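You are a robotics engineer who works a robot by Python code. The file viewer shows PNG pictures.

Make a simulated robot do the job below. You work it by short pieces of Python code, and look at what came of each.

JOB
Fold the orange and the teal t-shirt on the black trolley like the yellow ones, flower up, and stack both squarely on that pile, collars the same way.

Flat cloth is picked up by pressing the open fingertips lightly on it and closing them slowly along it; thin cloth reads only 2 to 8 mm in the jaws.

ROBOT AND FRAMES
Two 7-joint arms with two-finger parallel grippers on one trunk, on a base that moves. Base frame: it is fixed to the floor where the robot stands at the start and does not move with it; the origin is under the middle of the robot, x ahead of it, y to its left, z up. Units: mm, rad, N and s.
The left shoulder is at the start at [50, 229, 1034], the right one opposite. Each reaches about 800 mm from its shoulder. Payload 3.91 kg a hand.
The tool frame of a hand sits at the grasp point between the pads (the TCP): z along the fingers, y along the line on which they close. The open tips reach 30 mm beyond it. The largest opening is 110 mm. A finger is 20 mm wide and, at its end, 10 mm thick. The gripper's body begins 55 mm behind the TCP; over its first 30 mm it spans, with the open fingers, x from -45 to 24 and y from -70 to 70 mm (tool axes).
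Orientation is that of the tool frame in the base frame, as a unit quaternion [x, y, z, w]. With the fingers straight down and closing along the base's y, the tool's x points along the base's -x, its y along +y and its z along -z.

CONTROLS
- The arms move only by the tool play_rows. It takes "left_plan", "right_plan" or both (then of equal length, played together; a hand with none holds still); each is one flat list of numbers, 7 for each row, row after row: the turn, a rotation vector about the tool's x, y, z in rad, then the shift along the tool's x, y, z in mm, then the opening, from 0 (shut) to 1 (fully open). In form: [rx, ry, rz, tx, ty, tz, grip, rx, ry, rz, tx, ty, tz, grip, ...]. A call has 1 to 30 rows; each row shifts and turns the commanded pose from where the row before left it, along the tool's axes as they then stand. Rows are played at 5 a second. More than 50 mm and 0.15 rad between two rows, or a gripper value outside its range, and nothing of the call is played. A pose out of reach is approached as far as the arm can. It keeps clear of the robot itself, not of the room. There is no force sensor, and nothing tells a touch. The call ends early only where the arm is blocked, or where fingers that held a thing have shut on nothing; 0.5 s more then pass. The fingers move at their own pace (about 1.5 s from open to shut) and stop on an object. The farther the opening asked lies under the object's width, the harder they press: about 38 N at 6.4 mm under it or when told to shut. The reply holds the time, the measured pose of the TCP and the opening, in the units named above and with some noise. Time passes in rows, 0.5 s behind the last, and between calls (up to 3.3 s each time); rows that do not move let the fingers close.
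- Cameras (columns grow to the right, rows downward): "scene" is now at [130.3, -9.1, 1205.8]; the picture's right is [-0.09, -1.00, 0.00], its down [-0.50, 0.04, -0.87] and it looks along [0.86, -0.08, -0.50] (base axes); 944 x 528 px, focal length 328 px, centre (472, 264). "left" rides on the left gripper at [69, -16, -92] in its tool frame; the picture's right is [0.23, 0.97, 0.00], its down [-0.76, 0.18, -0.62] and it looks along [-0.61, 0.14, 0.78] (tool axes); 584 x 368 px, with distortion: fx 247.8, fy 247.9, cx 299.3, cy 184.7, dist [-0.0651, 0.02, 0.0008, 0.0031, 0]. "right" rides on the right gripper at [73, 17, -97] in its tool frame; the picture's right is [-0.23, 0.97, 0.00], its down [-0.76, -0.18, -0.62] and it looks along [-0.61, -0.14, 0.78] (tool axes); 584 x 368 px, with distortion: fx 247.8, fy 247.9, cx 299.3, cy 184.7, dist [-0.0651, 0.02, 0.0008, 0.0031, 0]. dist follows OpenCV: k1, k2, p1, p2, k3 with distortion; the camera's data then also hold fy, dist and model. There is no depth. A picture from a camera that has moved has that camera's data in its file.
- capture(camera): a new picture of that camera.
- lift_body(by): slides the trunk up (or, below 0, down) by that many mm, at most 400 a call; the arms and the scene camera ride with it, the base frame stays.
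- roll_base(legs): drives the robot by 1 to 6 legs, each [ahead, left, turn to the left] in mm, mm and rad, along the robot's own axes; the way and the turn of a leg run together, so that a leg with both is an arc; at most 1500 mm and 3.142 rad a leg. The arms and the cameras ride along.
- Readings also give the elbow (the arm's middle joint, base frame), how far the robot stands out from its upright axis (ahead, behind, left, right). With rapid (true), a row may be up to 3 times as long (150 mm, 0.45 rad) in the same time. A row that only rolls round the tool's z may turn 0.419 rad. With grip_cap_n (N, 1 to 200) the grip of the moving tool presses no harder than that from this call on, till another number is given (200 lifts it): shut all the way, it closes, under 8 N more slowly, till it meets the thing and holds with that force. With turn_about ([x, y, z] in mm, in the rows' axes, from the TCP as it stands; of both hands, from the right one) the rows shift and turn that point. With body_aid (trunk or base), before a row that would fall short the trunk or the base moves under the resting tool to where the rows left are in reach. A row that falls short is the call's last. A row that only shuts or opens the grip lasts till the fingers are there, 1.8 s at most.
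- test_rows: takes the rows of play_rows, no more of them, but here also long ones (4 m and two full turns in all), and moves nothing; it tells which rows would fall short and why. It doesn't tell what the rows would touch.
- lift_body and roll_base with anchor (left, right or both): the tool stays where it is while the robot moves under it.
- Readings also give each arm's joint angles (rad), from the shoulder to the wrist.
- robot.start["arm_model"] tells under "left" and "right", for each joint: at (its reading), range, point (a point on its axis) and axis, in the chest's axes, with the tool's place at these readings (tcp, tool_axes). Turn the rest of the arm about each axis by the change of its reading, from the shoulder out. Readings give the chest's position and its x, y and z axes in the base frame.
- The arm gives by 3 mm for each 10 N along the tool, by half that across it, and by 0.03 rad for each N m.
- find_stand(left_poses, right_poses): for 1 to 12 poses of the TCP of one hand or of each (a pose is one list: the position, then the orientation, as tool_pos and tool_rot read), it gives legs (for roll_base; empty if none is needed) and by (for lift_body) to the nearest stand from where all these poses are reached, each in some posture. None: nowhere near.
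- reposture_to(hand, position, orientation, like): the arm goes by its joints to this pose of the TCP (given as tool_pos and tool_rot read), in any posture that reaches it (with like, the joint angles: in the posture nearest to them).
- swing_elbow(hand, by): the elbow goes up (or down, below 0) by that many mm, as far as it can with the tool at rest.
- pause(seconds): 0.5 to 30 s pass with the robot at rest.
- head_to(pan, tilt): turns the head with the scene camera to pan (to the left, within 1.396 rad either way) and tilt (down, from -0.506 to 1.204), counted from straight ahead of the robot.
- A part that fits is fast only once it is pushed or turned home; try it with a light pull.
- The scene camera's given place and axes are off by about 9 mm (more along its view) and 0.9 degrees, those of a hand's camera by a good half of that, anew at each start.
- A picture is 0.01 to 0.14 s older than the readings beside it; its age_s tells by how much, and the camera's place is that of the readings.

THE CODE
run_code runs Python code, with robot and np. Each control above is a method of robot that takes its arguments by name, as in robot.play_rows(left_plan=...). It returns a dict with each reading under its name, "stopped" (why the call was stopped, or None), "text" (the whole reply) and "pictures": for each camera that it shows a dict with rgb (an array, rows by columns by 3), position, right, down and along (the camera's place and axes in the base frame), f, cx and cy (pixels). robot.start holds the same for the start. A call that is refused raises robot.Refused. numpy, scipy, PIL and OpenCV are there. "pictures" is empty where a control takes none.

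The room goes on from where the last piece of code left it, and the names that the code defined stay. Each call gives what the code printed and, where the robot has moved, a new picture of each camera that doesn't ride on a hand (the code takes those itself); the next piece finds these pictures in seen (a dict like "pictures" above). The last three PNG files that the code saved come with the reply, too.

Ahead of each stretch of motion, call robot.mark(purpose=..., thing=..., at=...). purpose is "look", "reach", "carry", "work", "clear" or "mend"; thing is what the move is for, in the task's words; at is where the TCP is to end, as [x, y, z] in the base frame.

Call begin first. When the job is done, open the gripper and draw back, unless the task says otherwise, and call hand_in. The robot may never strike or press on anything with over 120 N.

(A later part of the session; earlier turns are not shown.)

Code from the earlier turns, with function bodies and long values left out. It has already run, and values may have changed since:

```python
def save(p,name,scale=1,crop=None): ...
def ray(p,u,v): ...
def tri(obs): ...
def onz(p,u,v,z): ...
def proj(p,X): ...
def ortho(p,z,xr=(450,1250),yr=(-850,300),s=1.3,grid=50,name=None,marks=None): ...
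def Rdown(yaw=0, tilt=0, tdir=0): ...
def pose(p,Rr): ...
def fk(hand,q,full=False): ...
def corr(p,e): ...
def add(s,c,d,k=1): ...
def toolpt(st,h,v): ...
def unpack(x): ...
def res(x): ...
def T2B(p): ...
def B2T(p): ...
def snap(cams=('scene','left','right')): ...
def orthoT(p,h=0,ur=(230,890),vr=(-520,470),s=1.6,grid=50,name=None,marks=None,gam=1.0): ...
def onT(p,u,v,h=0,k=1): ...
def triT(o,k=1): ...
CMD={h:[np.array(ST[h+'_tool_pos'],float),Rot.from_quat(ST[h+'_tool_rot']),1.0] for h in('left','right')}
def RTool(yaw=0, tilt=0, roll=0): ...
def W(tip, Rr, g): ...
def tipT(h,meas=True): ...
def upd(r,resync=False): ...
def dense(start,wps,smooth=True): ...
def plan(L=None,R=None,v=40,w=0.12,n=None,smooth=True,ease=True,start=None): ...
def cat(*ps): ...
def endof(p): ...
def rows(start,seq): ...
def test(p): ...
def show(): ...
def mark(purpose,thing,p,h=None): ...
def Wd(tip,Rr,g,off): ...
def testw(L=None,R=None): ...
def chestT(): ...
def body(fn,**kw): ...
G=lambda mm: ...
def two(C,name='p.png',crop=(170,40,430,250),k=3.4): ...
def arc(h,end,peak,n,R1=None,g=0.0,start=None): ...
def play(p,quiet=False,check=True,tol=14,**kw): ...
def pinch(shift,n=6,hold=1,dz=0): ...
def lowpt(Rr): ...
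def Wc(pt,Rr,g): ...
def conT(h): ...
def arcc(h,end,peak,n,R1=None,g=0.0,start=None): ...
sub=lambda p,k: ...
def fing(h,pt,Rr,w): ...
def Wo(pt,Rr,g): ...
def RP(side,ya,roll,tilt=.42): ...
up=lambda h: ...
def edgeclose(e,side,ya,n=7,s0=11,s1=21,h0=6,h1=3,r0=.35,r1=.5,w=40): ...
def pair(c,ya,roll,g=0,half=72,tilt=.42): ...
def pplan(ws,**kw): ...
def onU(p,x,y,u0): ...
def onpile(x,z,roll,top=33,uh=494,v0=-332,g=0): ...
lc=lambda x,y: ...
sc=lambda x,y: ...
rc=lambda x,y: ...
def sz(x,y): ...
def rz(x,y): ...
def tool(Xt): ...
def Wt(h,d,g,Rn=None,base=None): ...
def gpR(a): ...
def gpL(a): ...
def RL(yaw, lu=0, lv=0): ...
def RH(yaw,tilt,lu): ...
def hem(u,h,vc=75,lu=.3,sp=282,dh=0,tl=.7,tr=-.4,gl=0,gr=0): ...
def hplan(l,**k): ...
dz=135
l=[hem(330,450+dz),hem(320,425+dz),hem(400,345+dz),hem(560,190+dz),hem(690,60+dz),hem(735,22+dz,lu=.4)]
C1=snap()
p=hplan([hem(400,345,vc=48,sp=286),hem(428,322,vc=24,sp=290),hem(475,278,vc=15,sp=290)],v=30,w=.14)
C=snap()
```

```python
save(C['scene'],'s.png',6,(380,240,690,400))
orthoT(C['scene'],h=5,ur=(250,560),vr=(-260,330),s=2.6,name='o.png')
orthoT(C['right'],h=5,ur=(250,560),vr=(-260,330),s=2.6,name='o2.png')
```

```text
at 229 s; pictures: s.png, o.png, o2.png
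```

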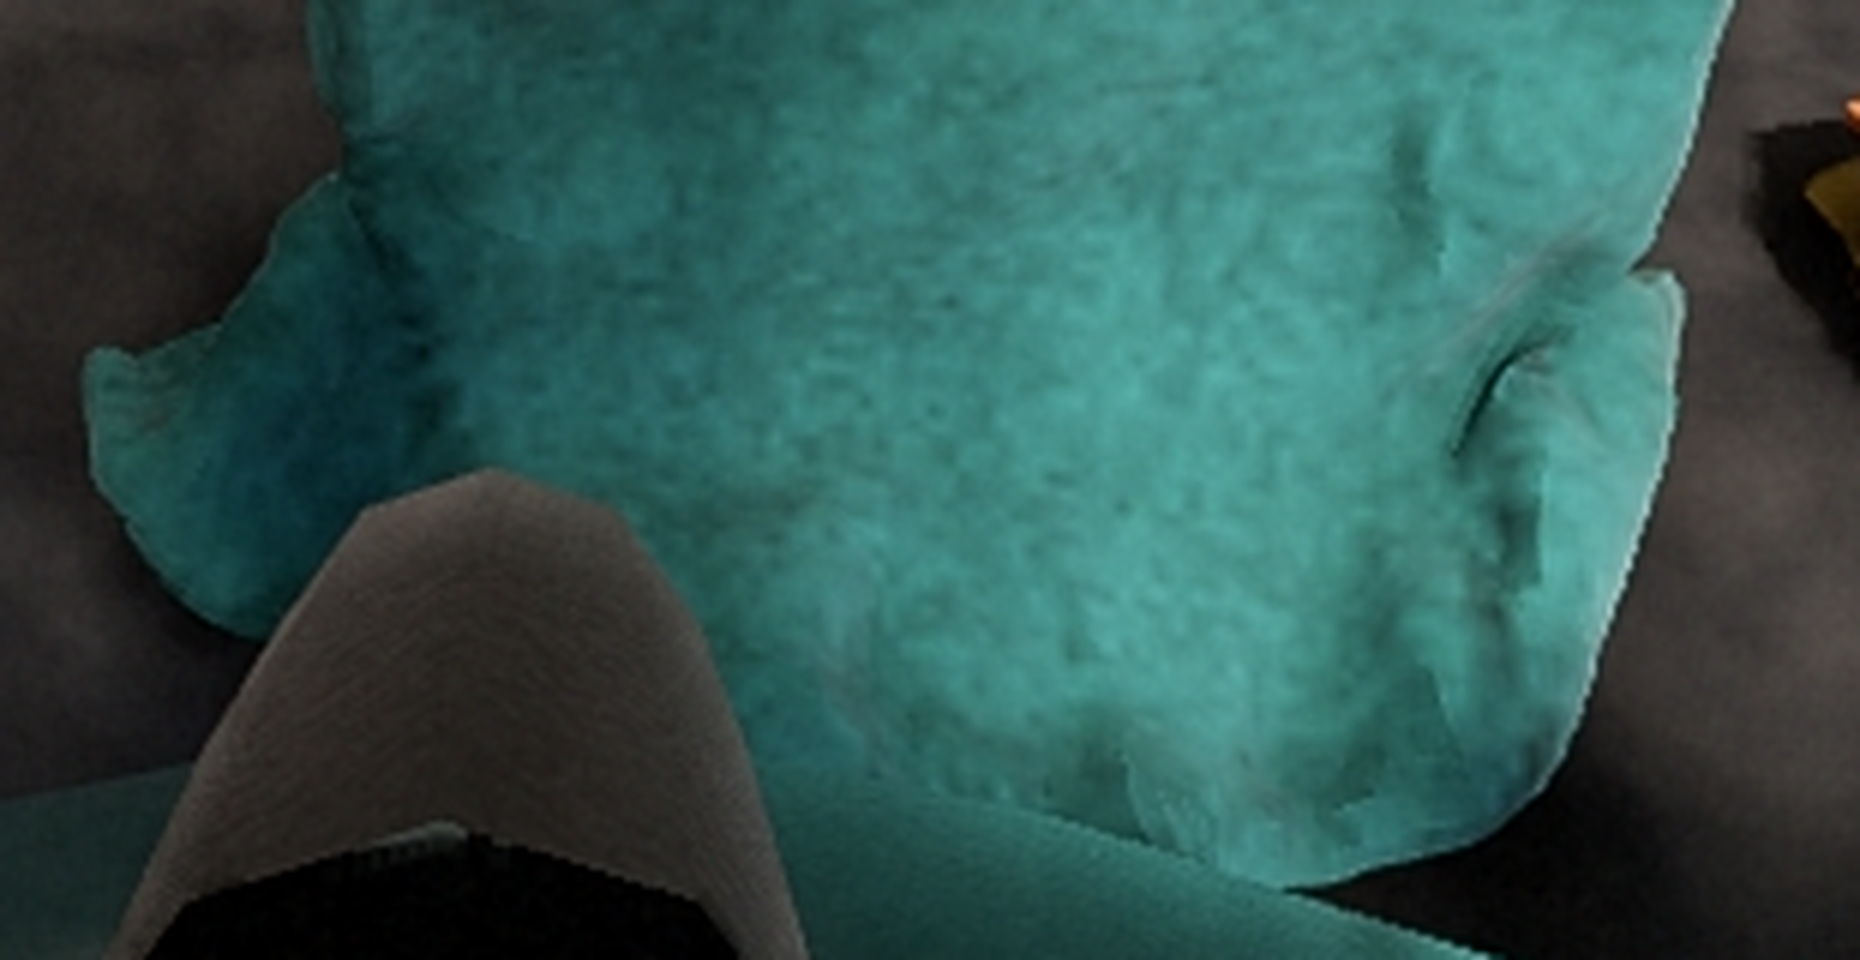

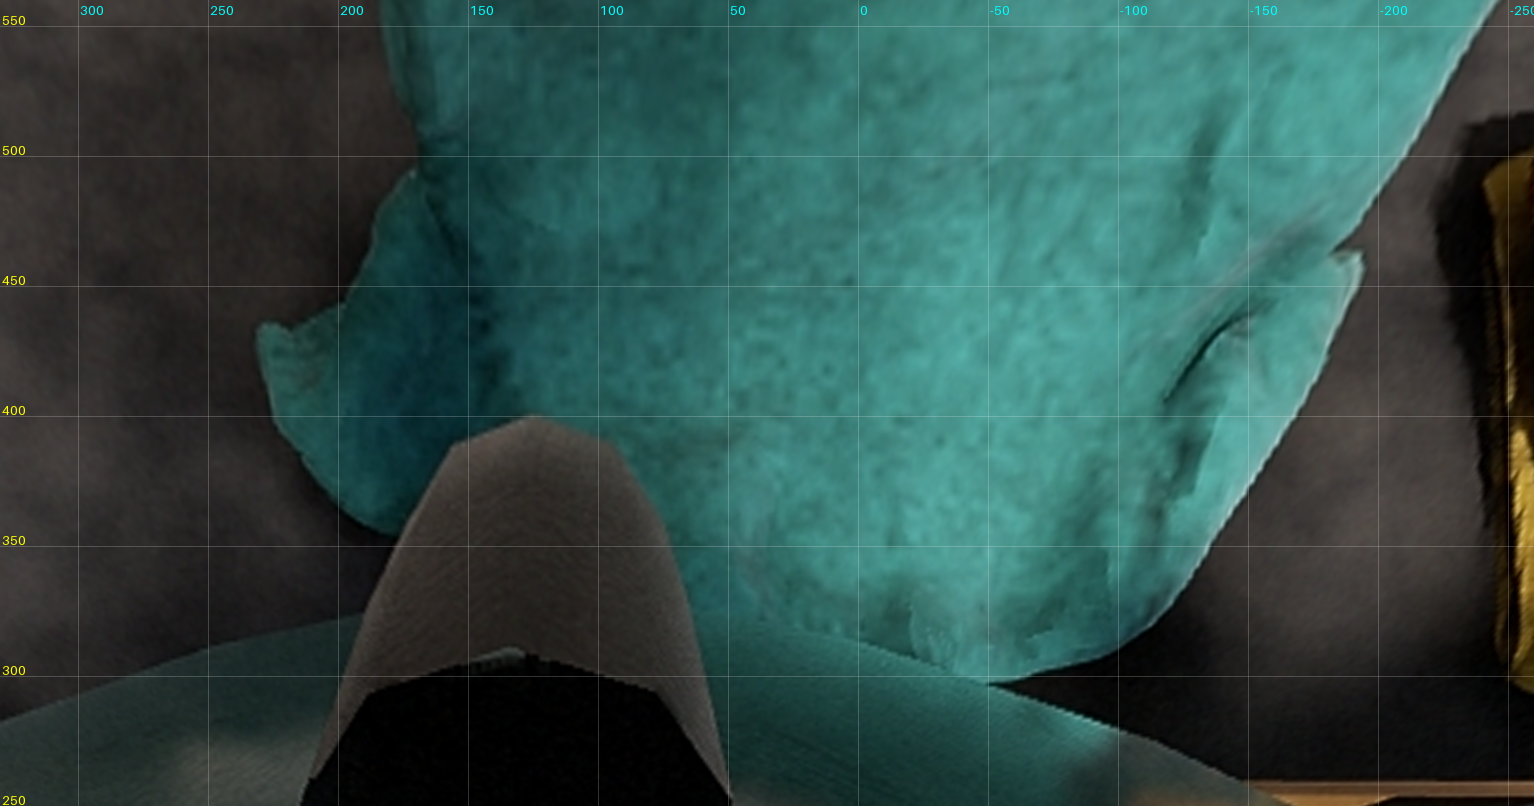

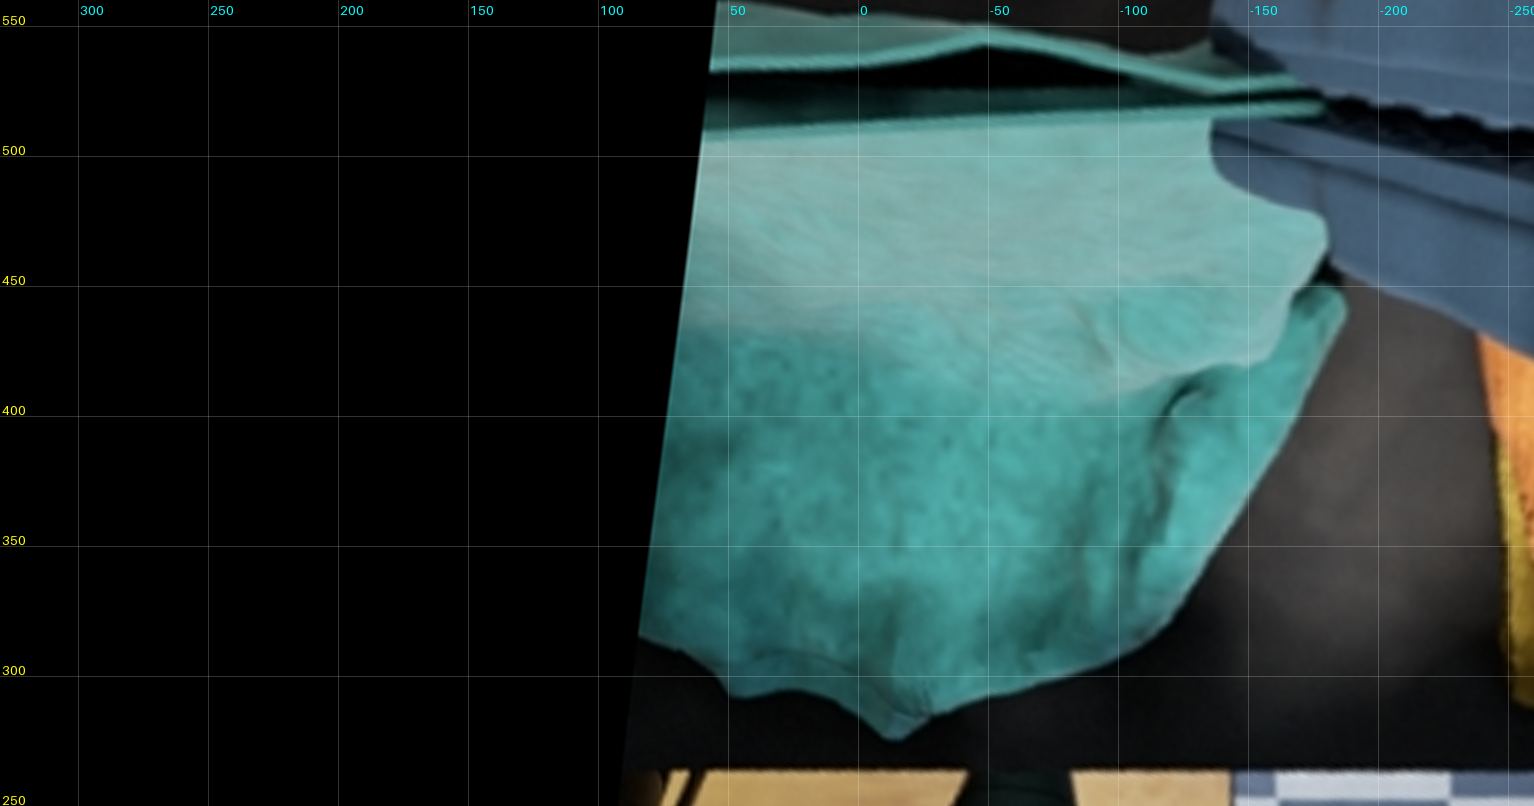

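```python
for lu in (.15,.25,.35):
    p=hplan([hem(545,215,vc=18,sp=291,lu=.3),hem(630,135,vc=26,sp=292,lu=lu),hem(695,62,vc=33,sp=292,lu=lu),hem(732,24,vc=35,sp=292,lu=lu)],v=34,w=.14)
    print(lu,test(p))
```

```text
0.15 left hand would fall short: row 12, 13 (row 12: the arm is stretched; short by 21.0 mm and 0.0 rad; no clear posture reaches the last pose from here; it does with the base 100.0 mm ahead and 0.0 to the left; it does with the tool turned by [-0.07, -0.401, 0.332] rad about the base axes; with body_aid the robot looks for a place from which the rows are in reach)
right hand would fall short: row 12, 13 (row 12: joint 4 at its end (1 is at the shoulder); short by 13.0 mm and 0.0 rad; no clear posture reaches the last pose from here; it does with the base 100.0 mm ahead and 0.0 to the left; it does with the tool turned by [0.0, -0.489, -0.192] rad about the base axes; with body_aid the robot looks for a place from which the rows are in reach)
0.25 left hand would fall short: row 13 (row 13: the arm is stretched; short by 13.0 mm and 0.0 rad; the last pose is in reach with the trunk moved by -100.0 mm; with body_aid the robot looks for a place from which the rows are in reach)
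0.35 every row is in reach
at 229 s; pictures: scene
```

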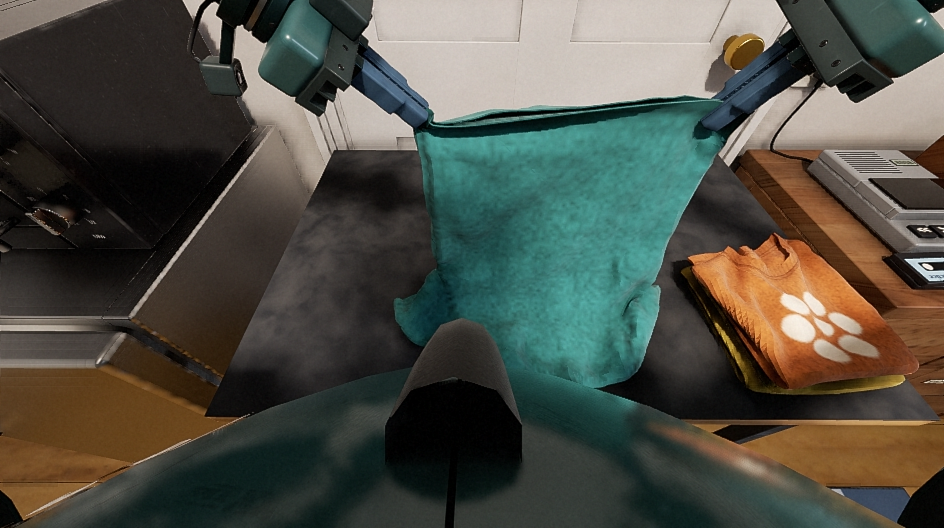

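```python
p=hplan([hem(545,215,vc=18,sp=291,lu=.3),hem(630,135,vc=26,sp=292,lu=.32),hem(695,62,vc=33,sp=293,lu=.35,tl=.65),hem(730,24,vc=35,sp=294,lu=.37,tl=.62)],v=34,w=.14)
mark('carry','teal t-shirt (lay it flat, flower down)',p,'right');play(p)
C=snap()
save(C['scene'],'s.png',2)
orthoT(C['scene'],h=5,ur=(250,830),vr=(-300,370),s=2,name='o.png')
two(C,'p.png',crop=(130,0,450,220),k=3)
```

```text
left tip [730.4 182.8  24.7] err [0.2 0.8 0.6] 0.007 w 2.3 q [1.401, 0.211, -1.749, 0.552, -0.843, 0.866, 1.482] elb [384. 388. 264.]
right tip [ 730.6 -110.9   19.1] err [ 0.8  1.3 -0.8] 0.01 w 2.7 q [1.456, 0.456, -1.806, 0.66, -1.005, 0.925, -1.63] elb [ 369. -235.  282.]
t 232.5 chest [ 33.1 111.9 319.4] stopped None
at 233 s; pictures: scene, s.png, o.png, p.png
```

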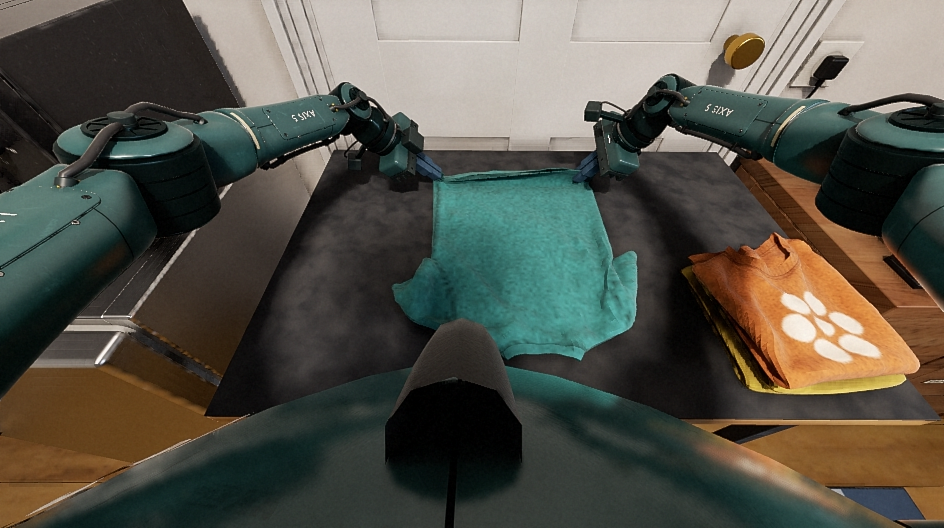

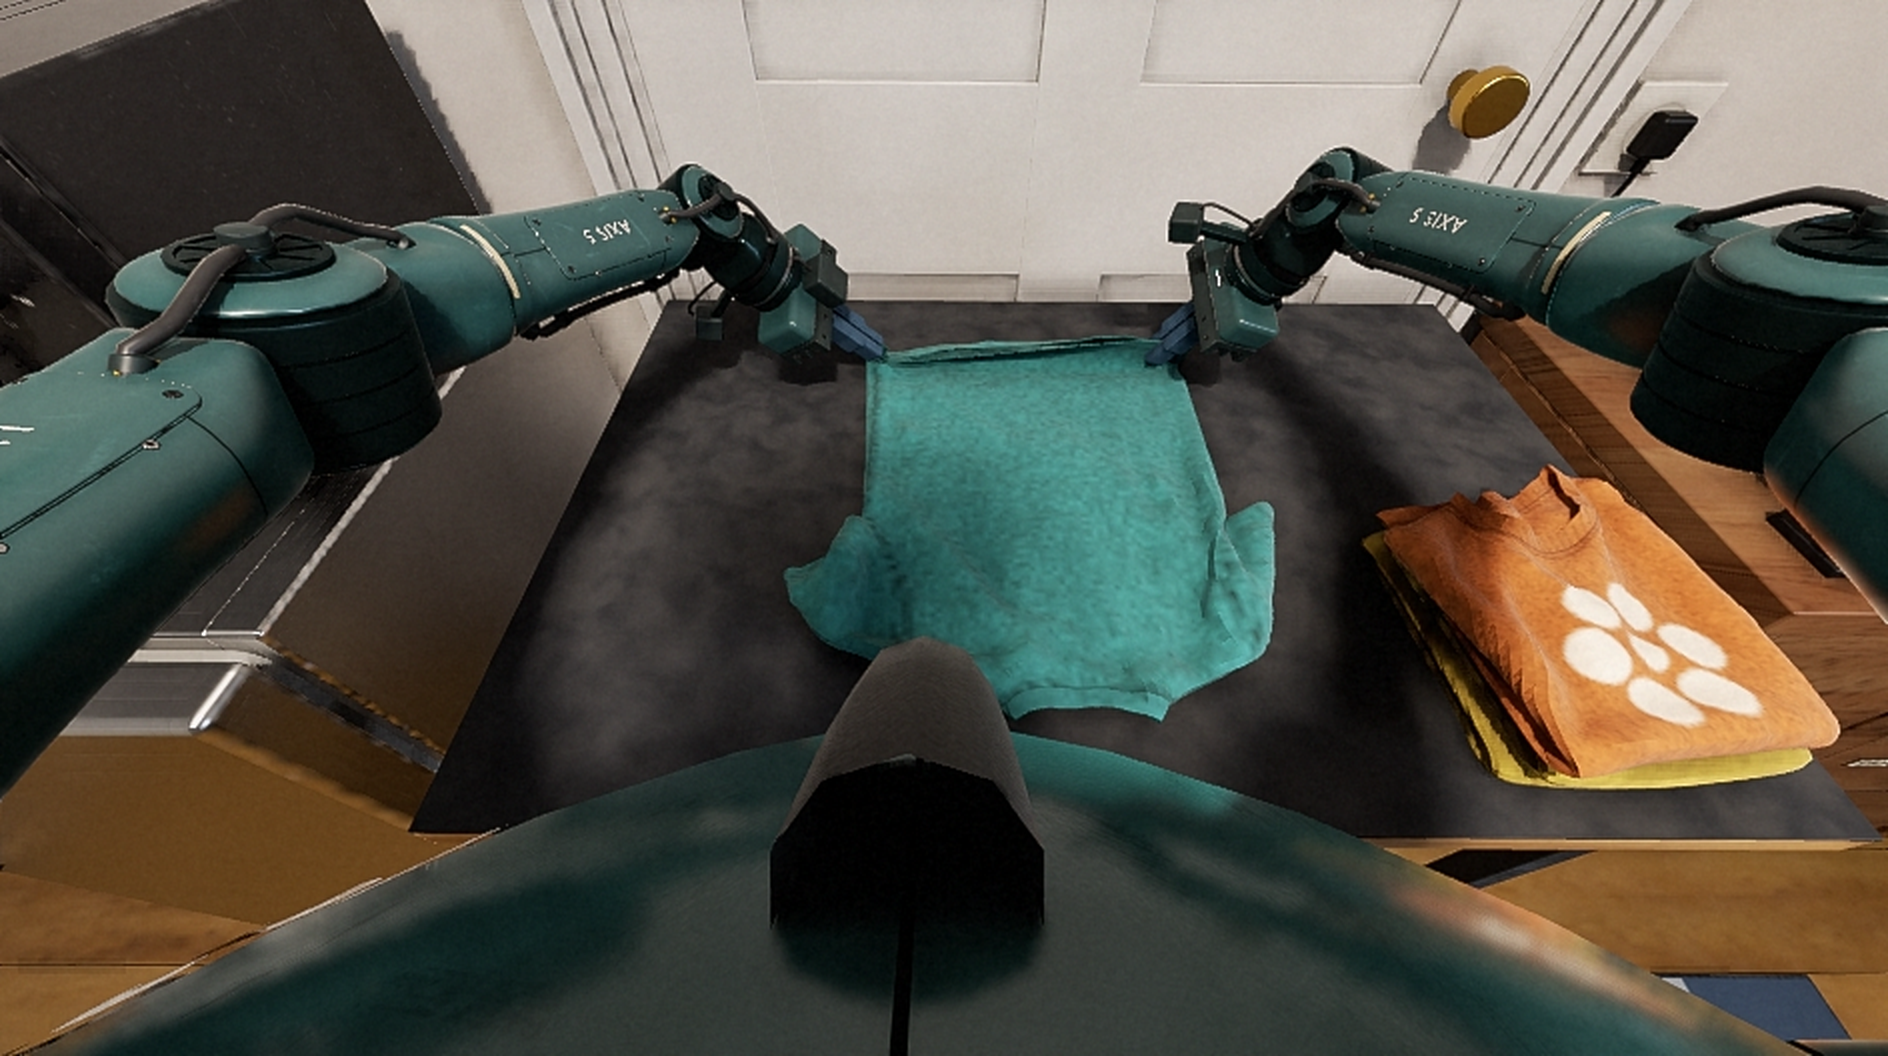

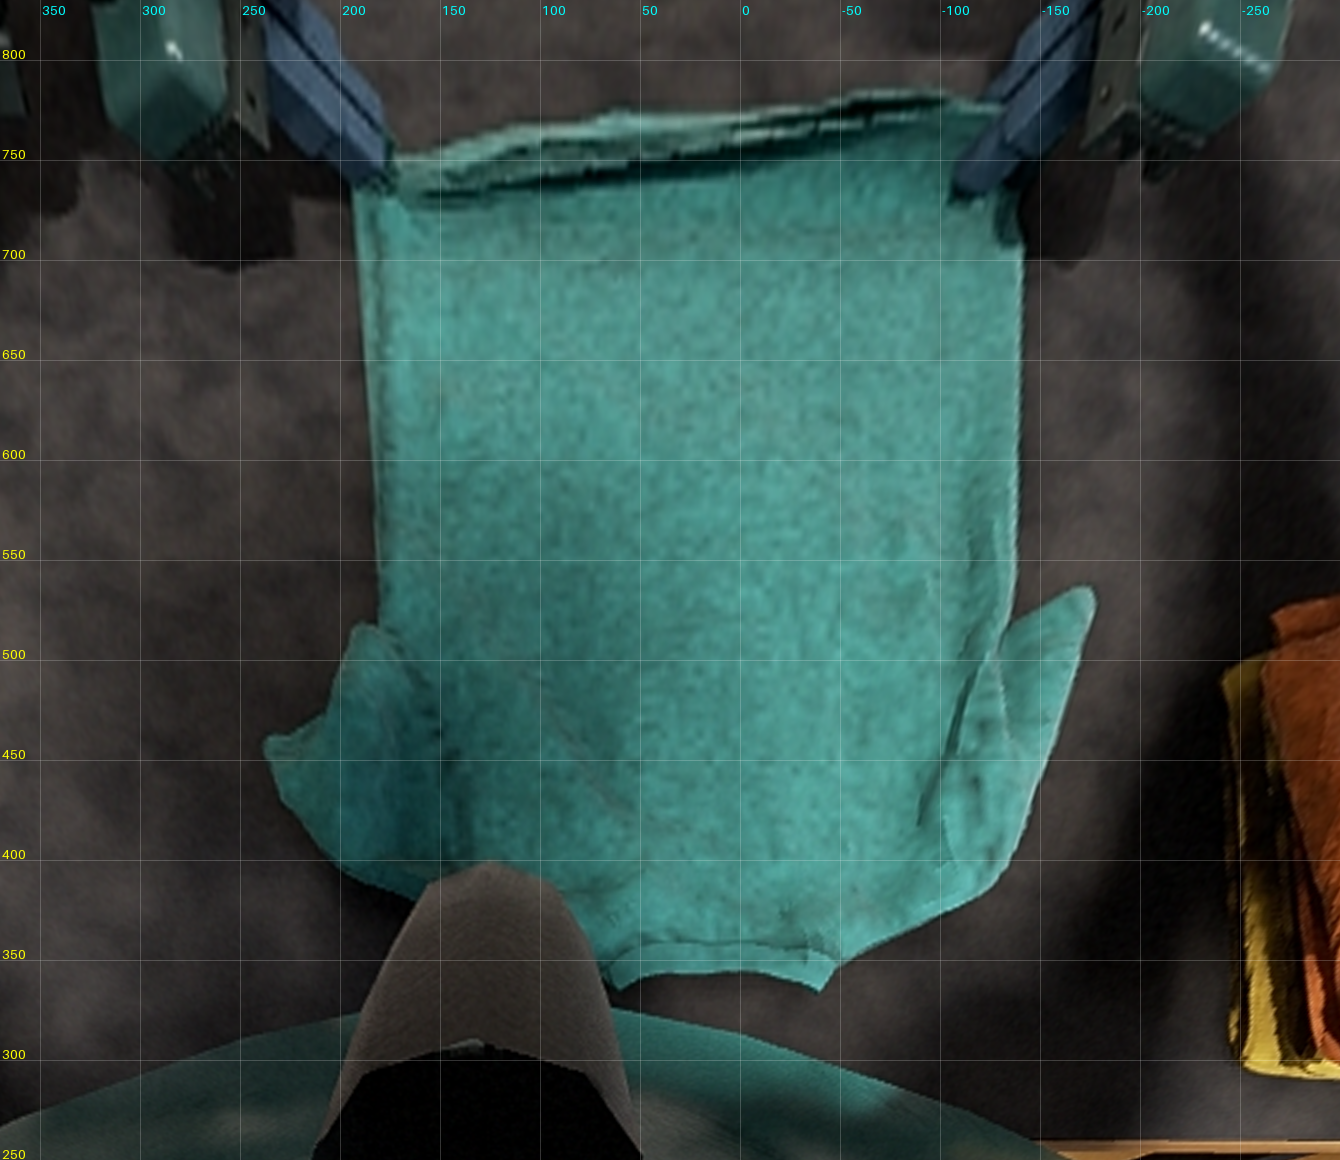

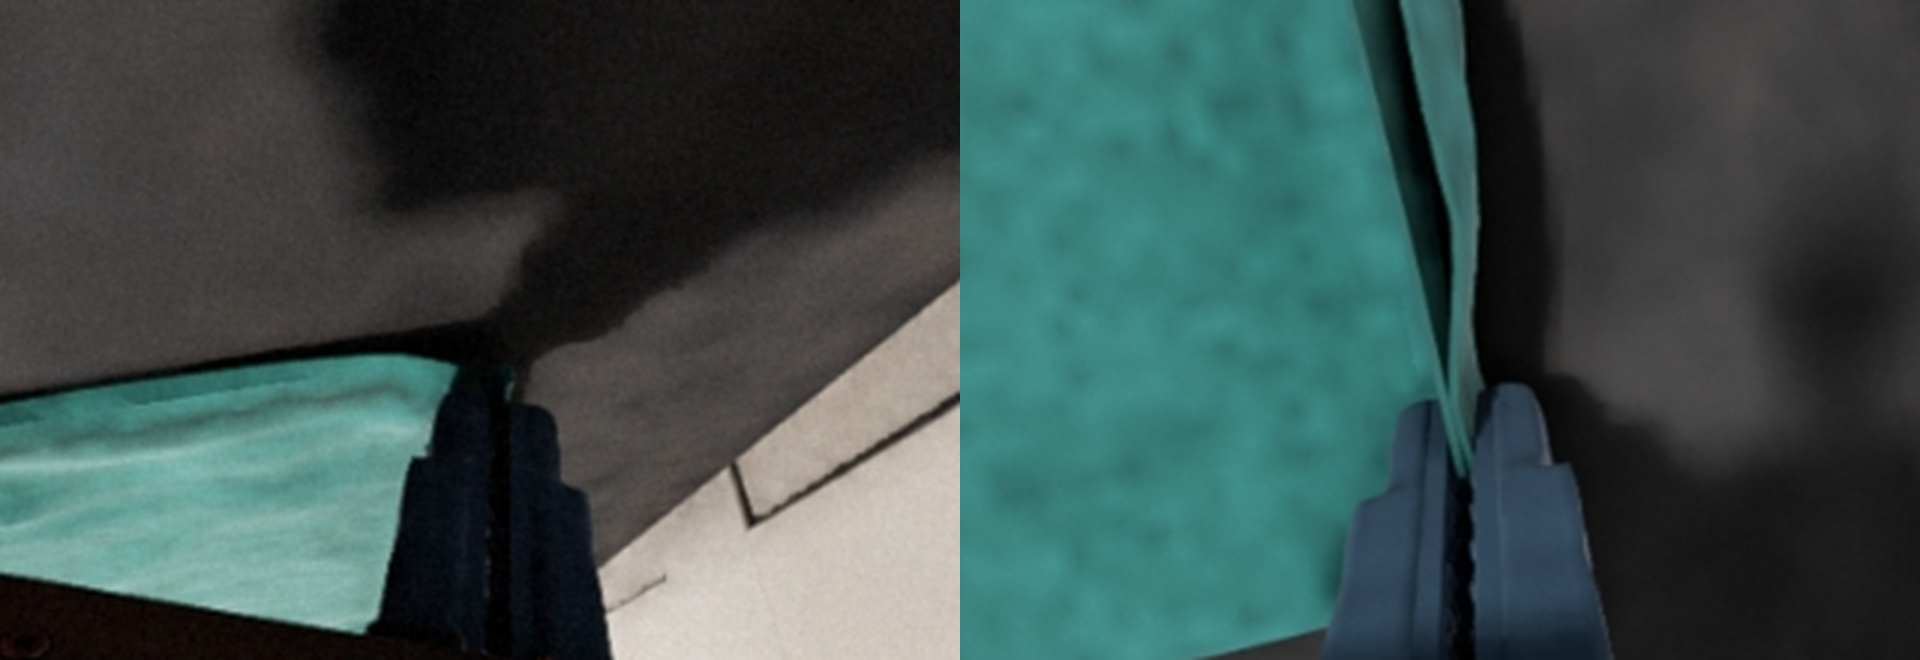

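```python
a=hem(731,24,vc=35,sp=296,lu=.38,tl=.6,gl=G(18),gr=G(18))
b=hem(738,32,vc=35,sp=312,lu=.44,tl=.55,gl=G(36),gr=G(36))
c=(W((738,215,62),RL(4.45,.45,-.35),G(42)),W((738,-135,62),RL(-1.35,.45,.25),G(42)))
d=(W((712,262,95),RL(3.8,.42,-.12),G(44)),W((700,-130,100),RL(-.75,.4,.15),G(44)))
p=hplan([a,b,c,d],v=24,w=.14)
print(len(p['left']))
mark('clear','teal t-shirt',p,'left');play(p)
C=snap()
save(C['scene'],'s.png',2)
orthoT(C['scene'],h=4,ur=(250,830),vr=(-300,370),s=2,name='o.png')
two(C,'p.png',crop=(0,0,584,260),k=1.7)
```

```text
11
left tip [711.9 263.8  94.9] err [-0.2  1.9 -0.1] 0.005 w 42.2 q [1.805, 0.354, -2.145, 1.082, -1.297, 0.848, 1.335] elb [372. 434. 378.]
right tip [ 700.7 -128.8   99.1] err [ 0.8  1.2 -0.8] 0.006 w 42.6 q [1.763, 0.611, -2.005, 1.15, -1.351, 0.925, -1.892] elb [ 346. -278.  362.]
t 235.3 chest [ 33.2 111.9 319.7] stopped None
at 235 s; pictures: scene, s.png, o.png, p.png
```

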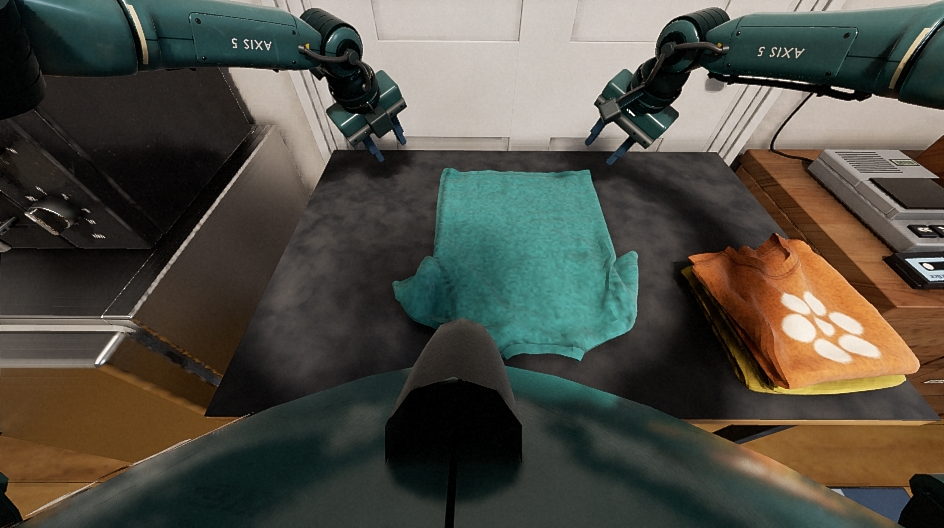

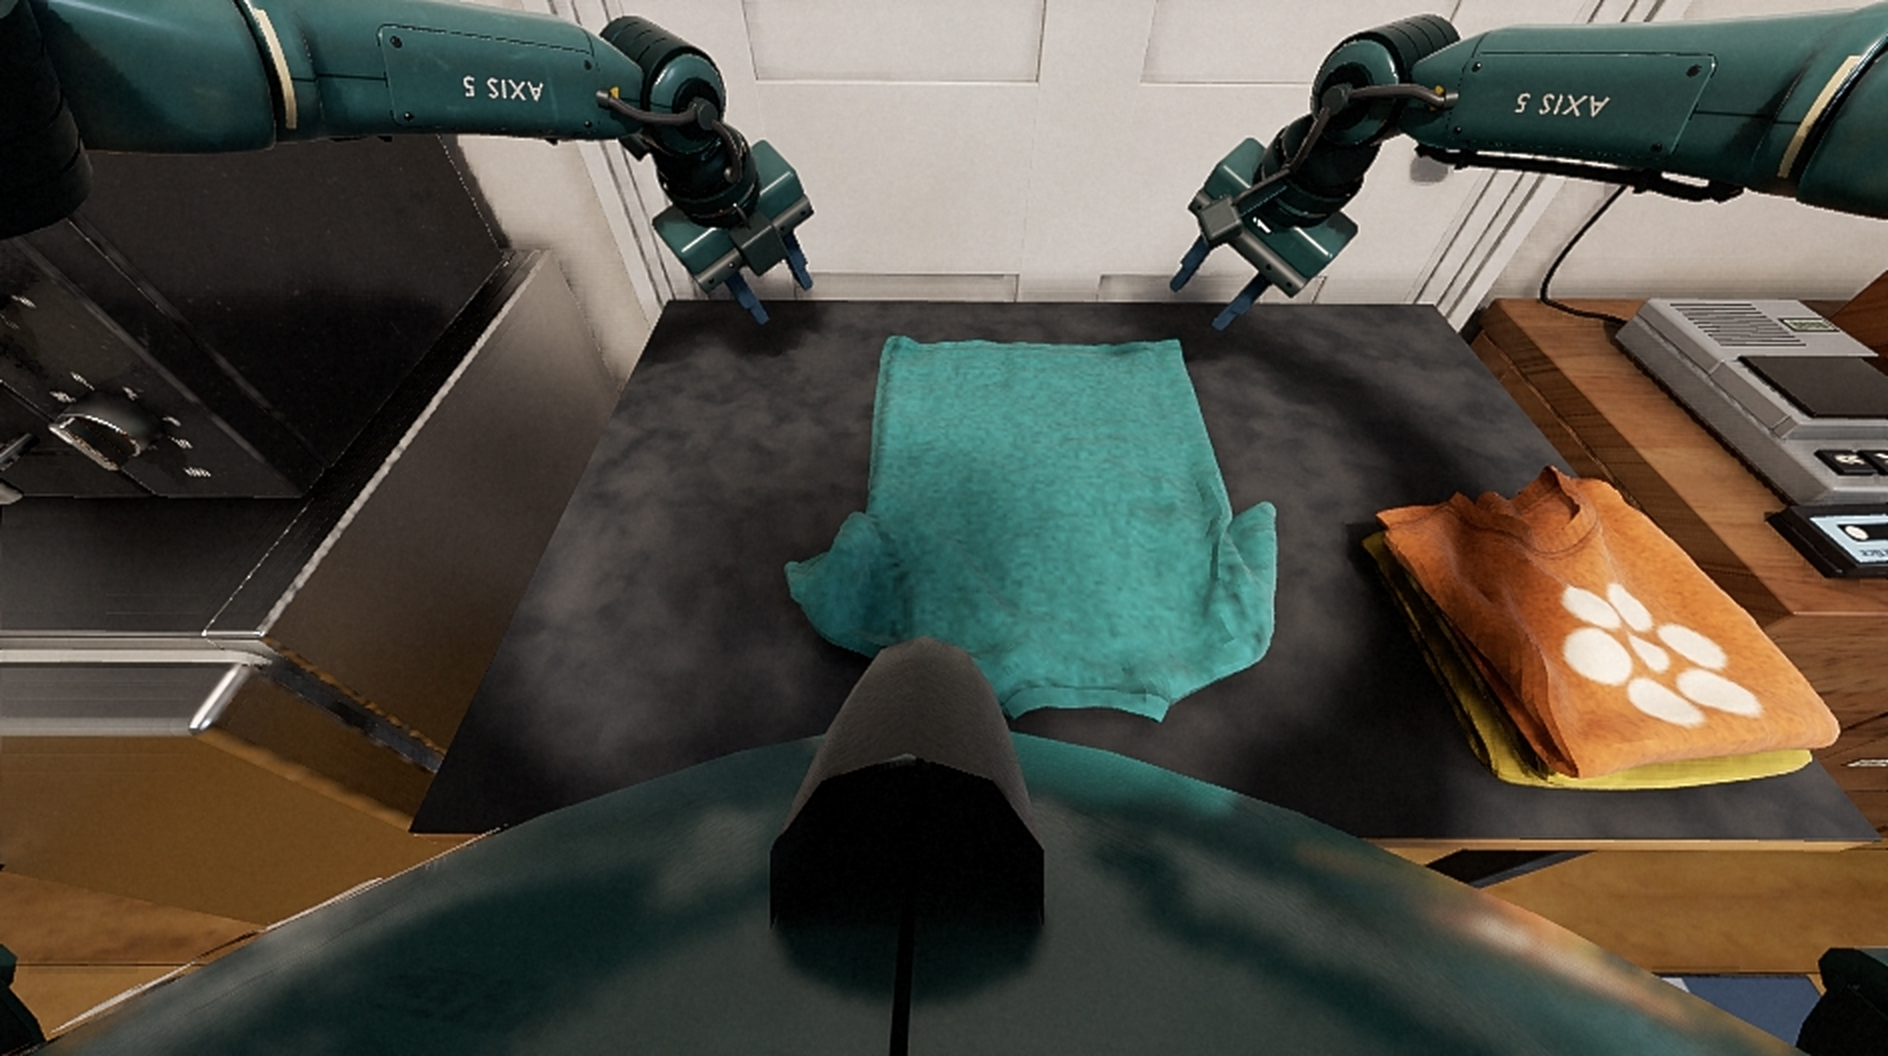

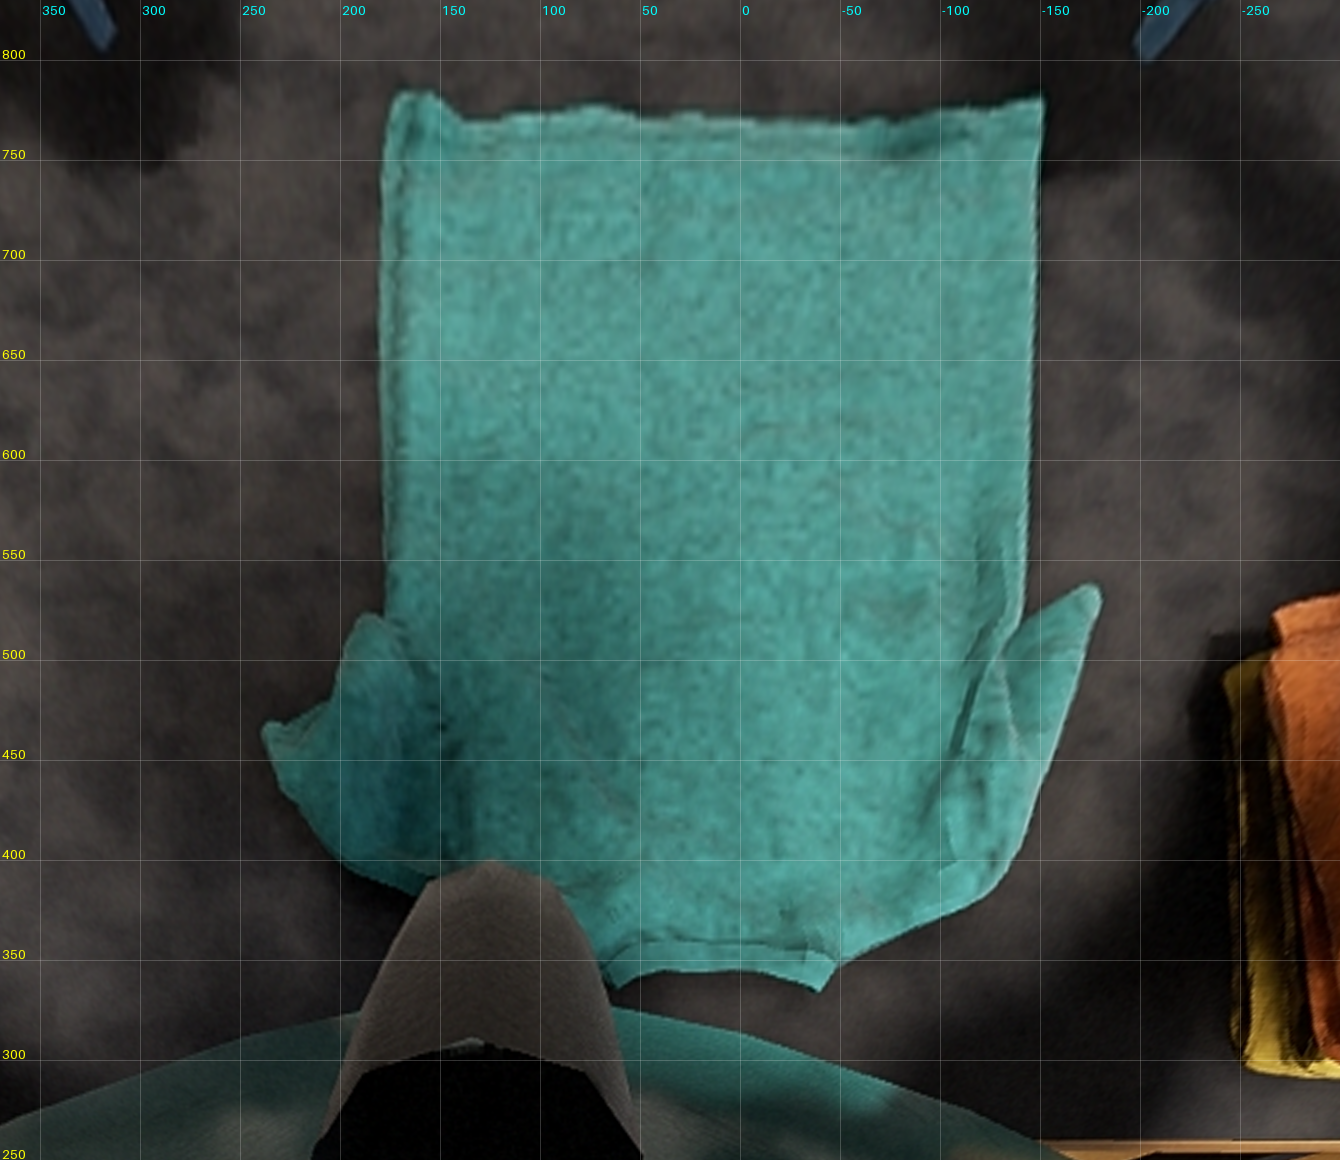

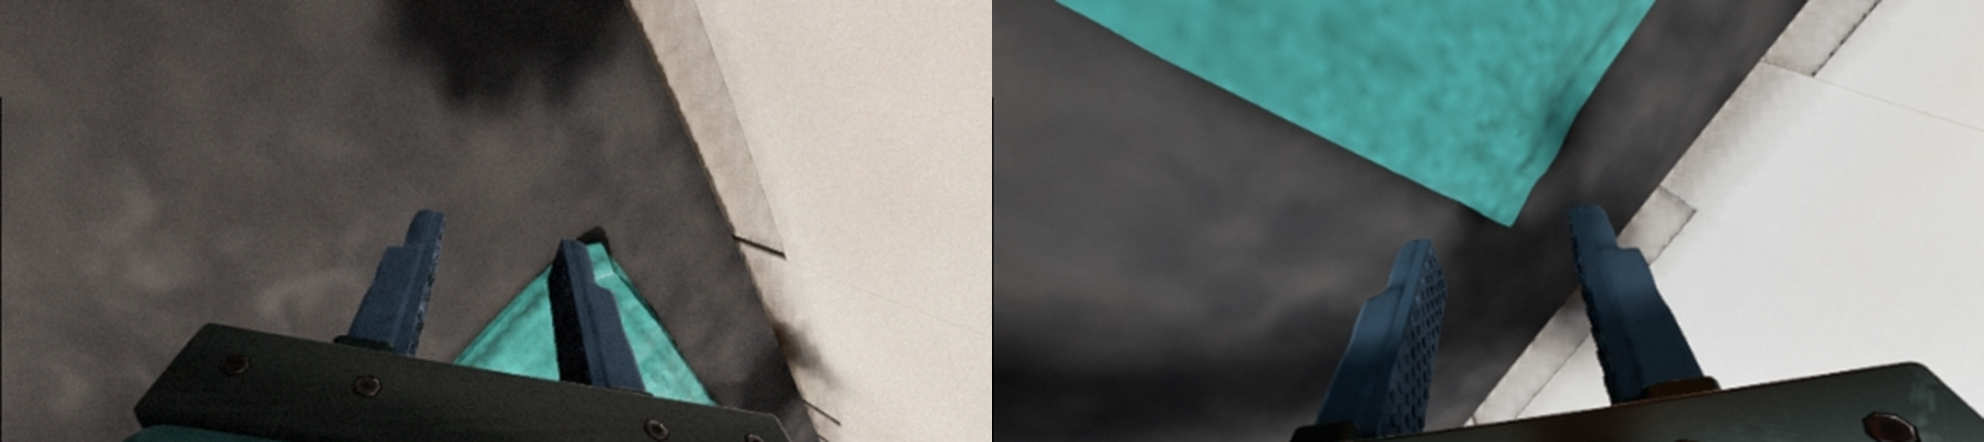

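```python
print('R corner by hand cam',onT(C['right'],305,132,4),'by scene',onT(C['scene'],590,170.5,4))
C0=C
robot.mark(purpose='reach',thing='teal t-shirt (left side)',at=[float(x) for x in T2B([757,167,120]).round()])
body(robot.roll_base,legs=[[44,-95,-0.008]])
C=snap()
save(C['scene'],'s.png',2)
orthoT(C['scene'],h=4,ur=(250,830),vr=(-300,370),s=2,name='o.png')
```

```text
R corner by hand cam [ 773.  -150.3    4. ] by scene [ 777.7 -152.9    4. ]
left tip [755.7 162.5  94.8] err [-0.1  1.8 -0.3] 0.006 w 42.2 q [1.803, 0.353, -2.145, 1.08, -1.297, 0.848, 1.335] elb [418. 337. 378.]
right tip [ 740.8 -230.3   99. ] err [ 0.7  0.8 -1. ] 0.005 w 42.6 q [1.761, 0.611, -2.005, 1.148, -1.349, 0.925, -1.892] elb [ 385. -376.  361.]
t 237.0 chest [ 75.6  17.  319.8] stopped None
[341.2, -209.0, -0.075]
at 237 s; pictures: scene, s.png, o.png
```

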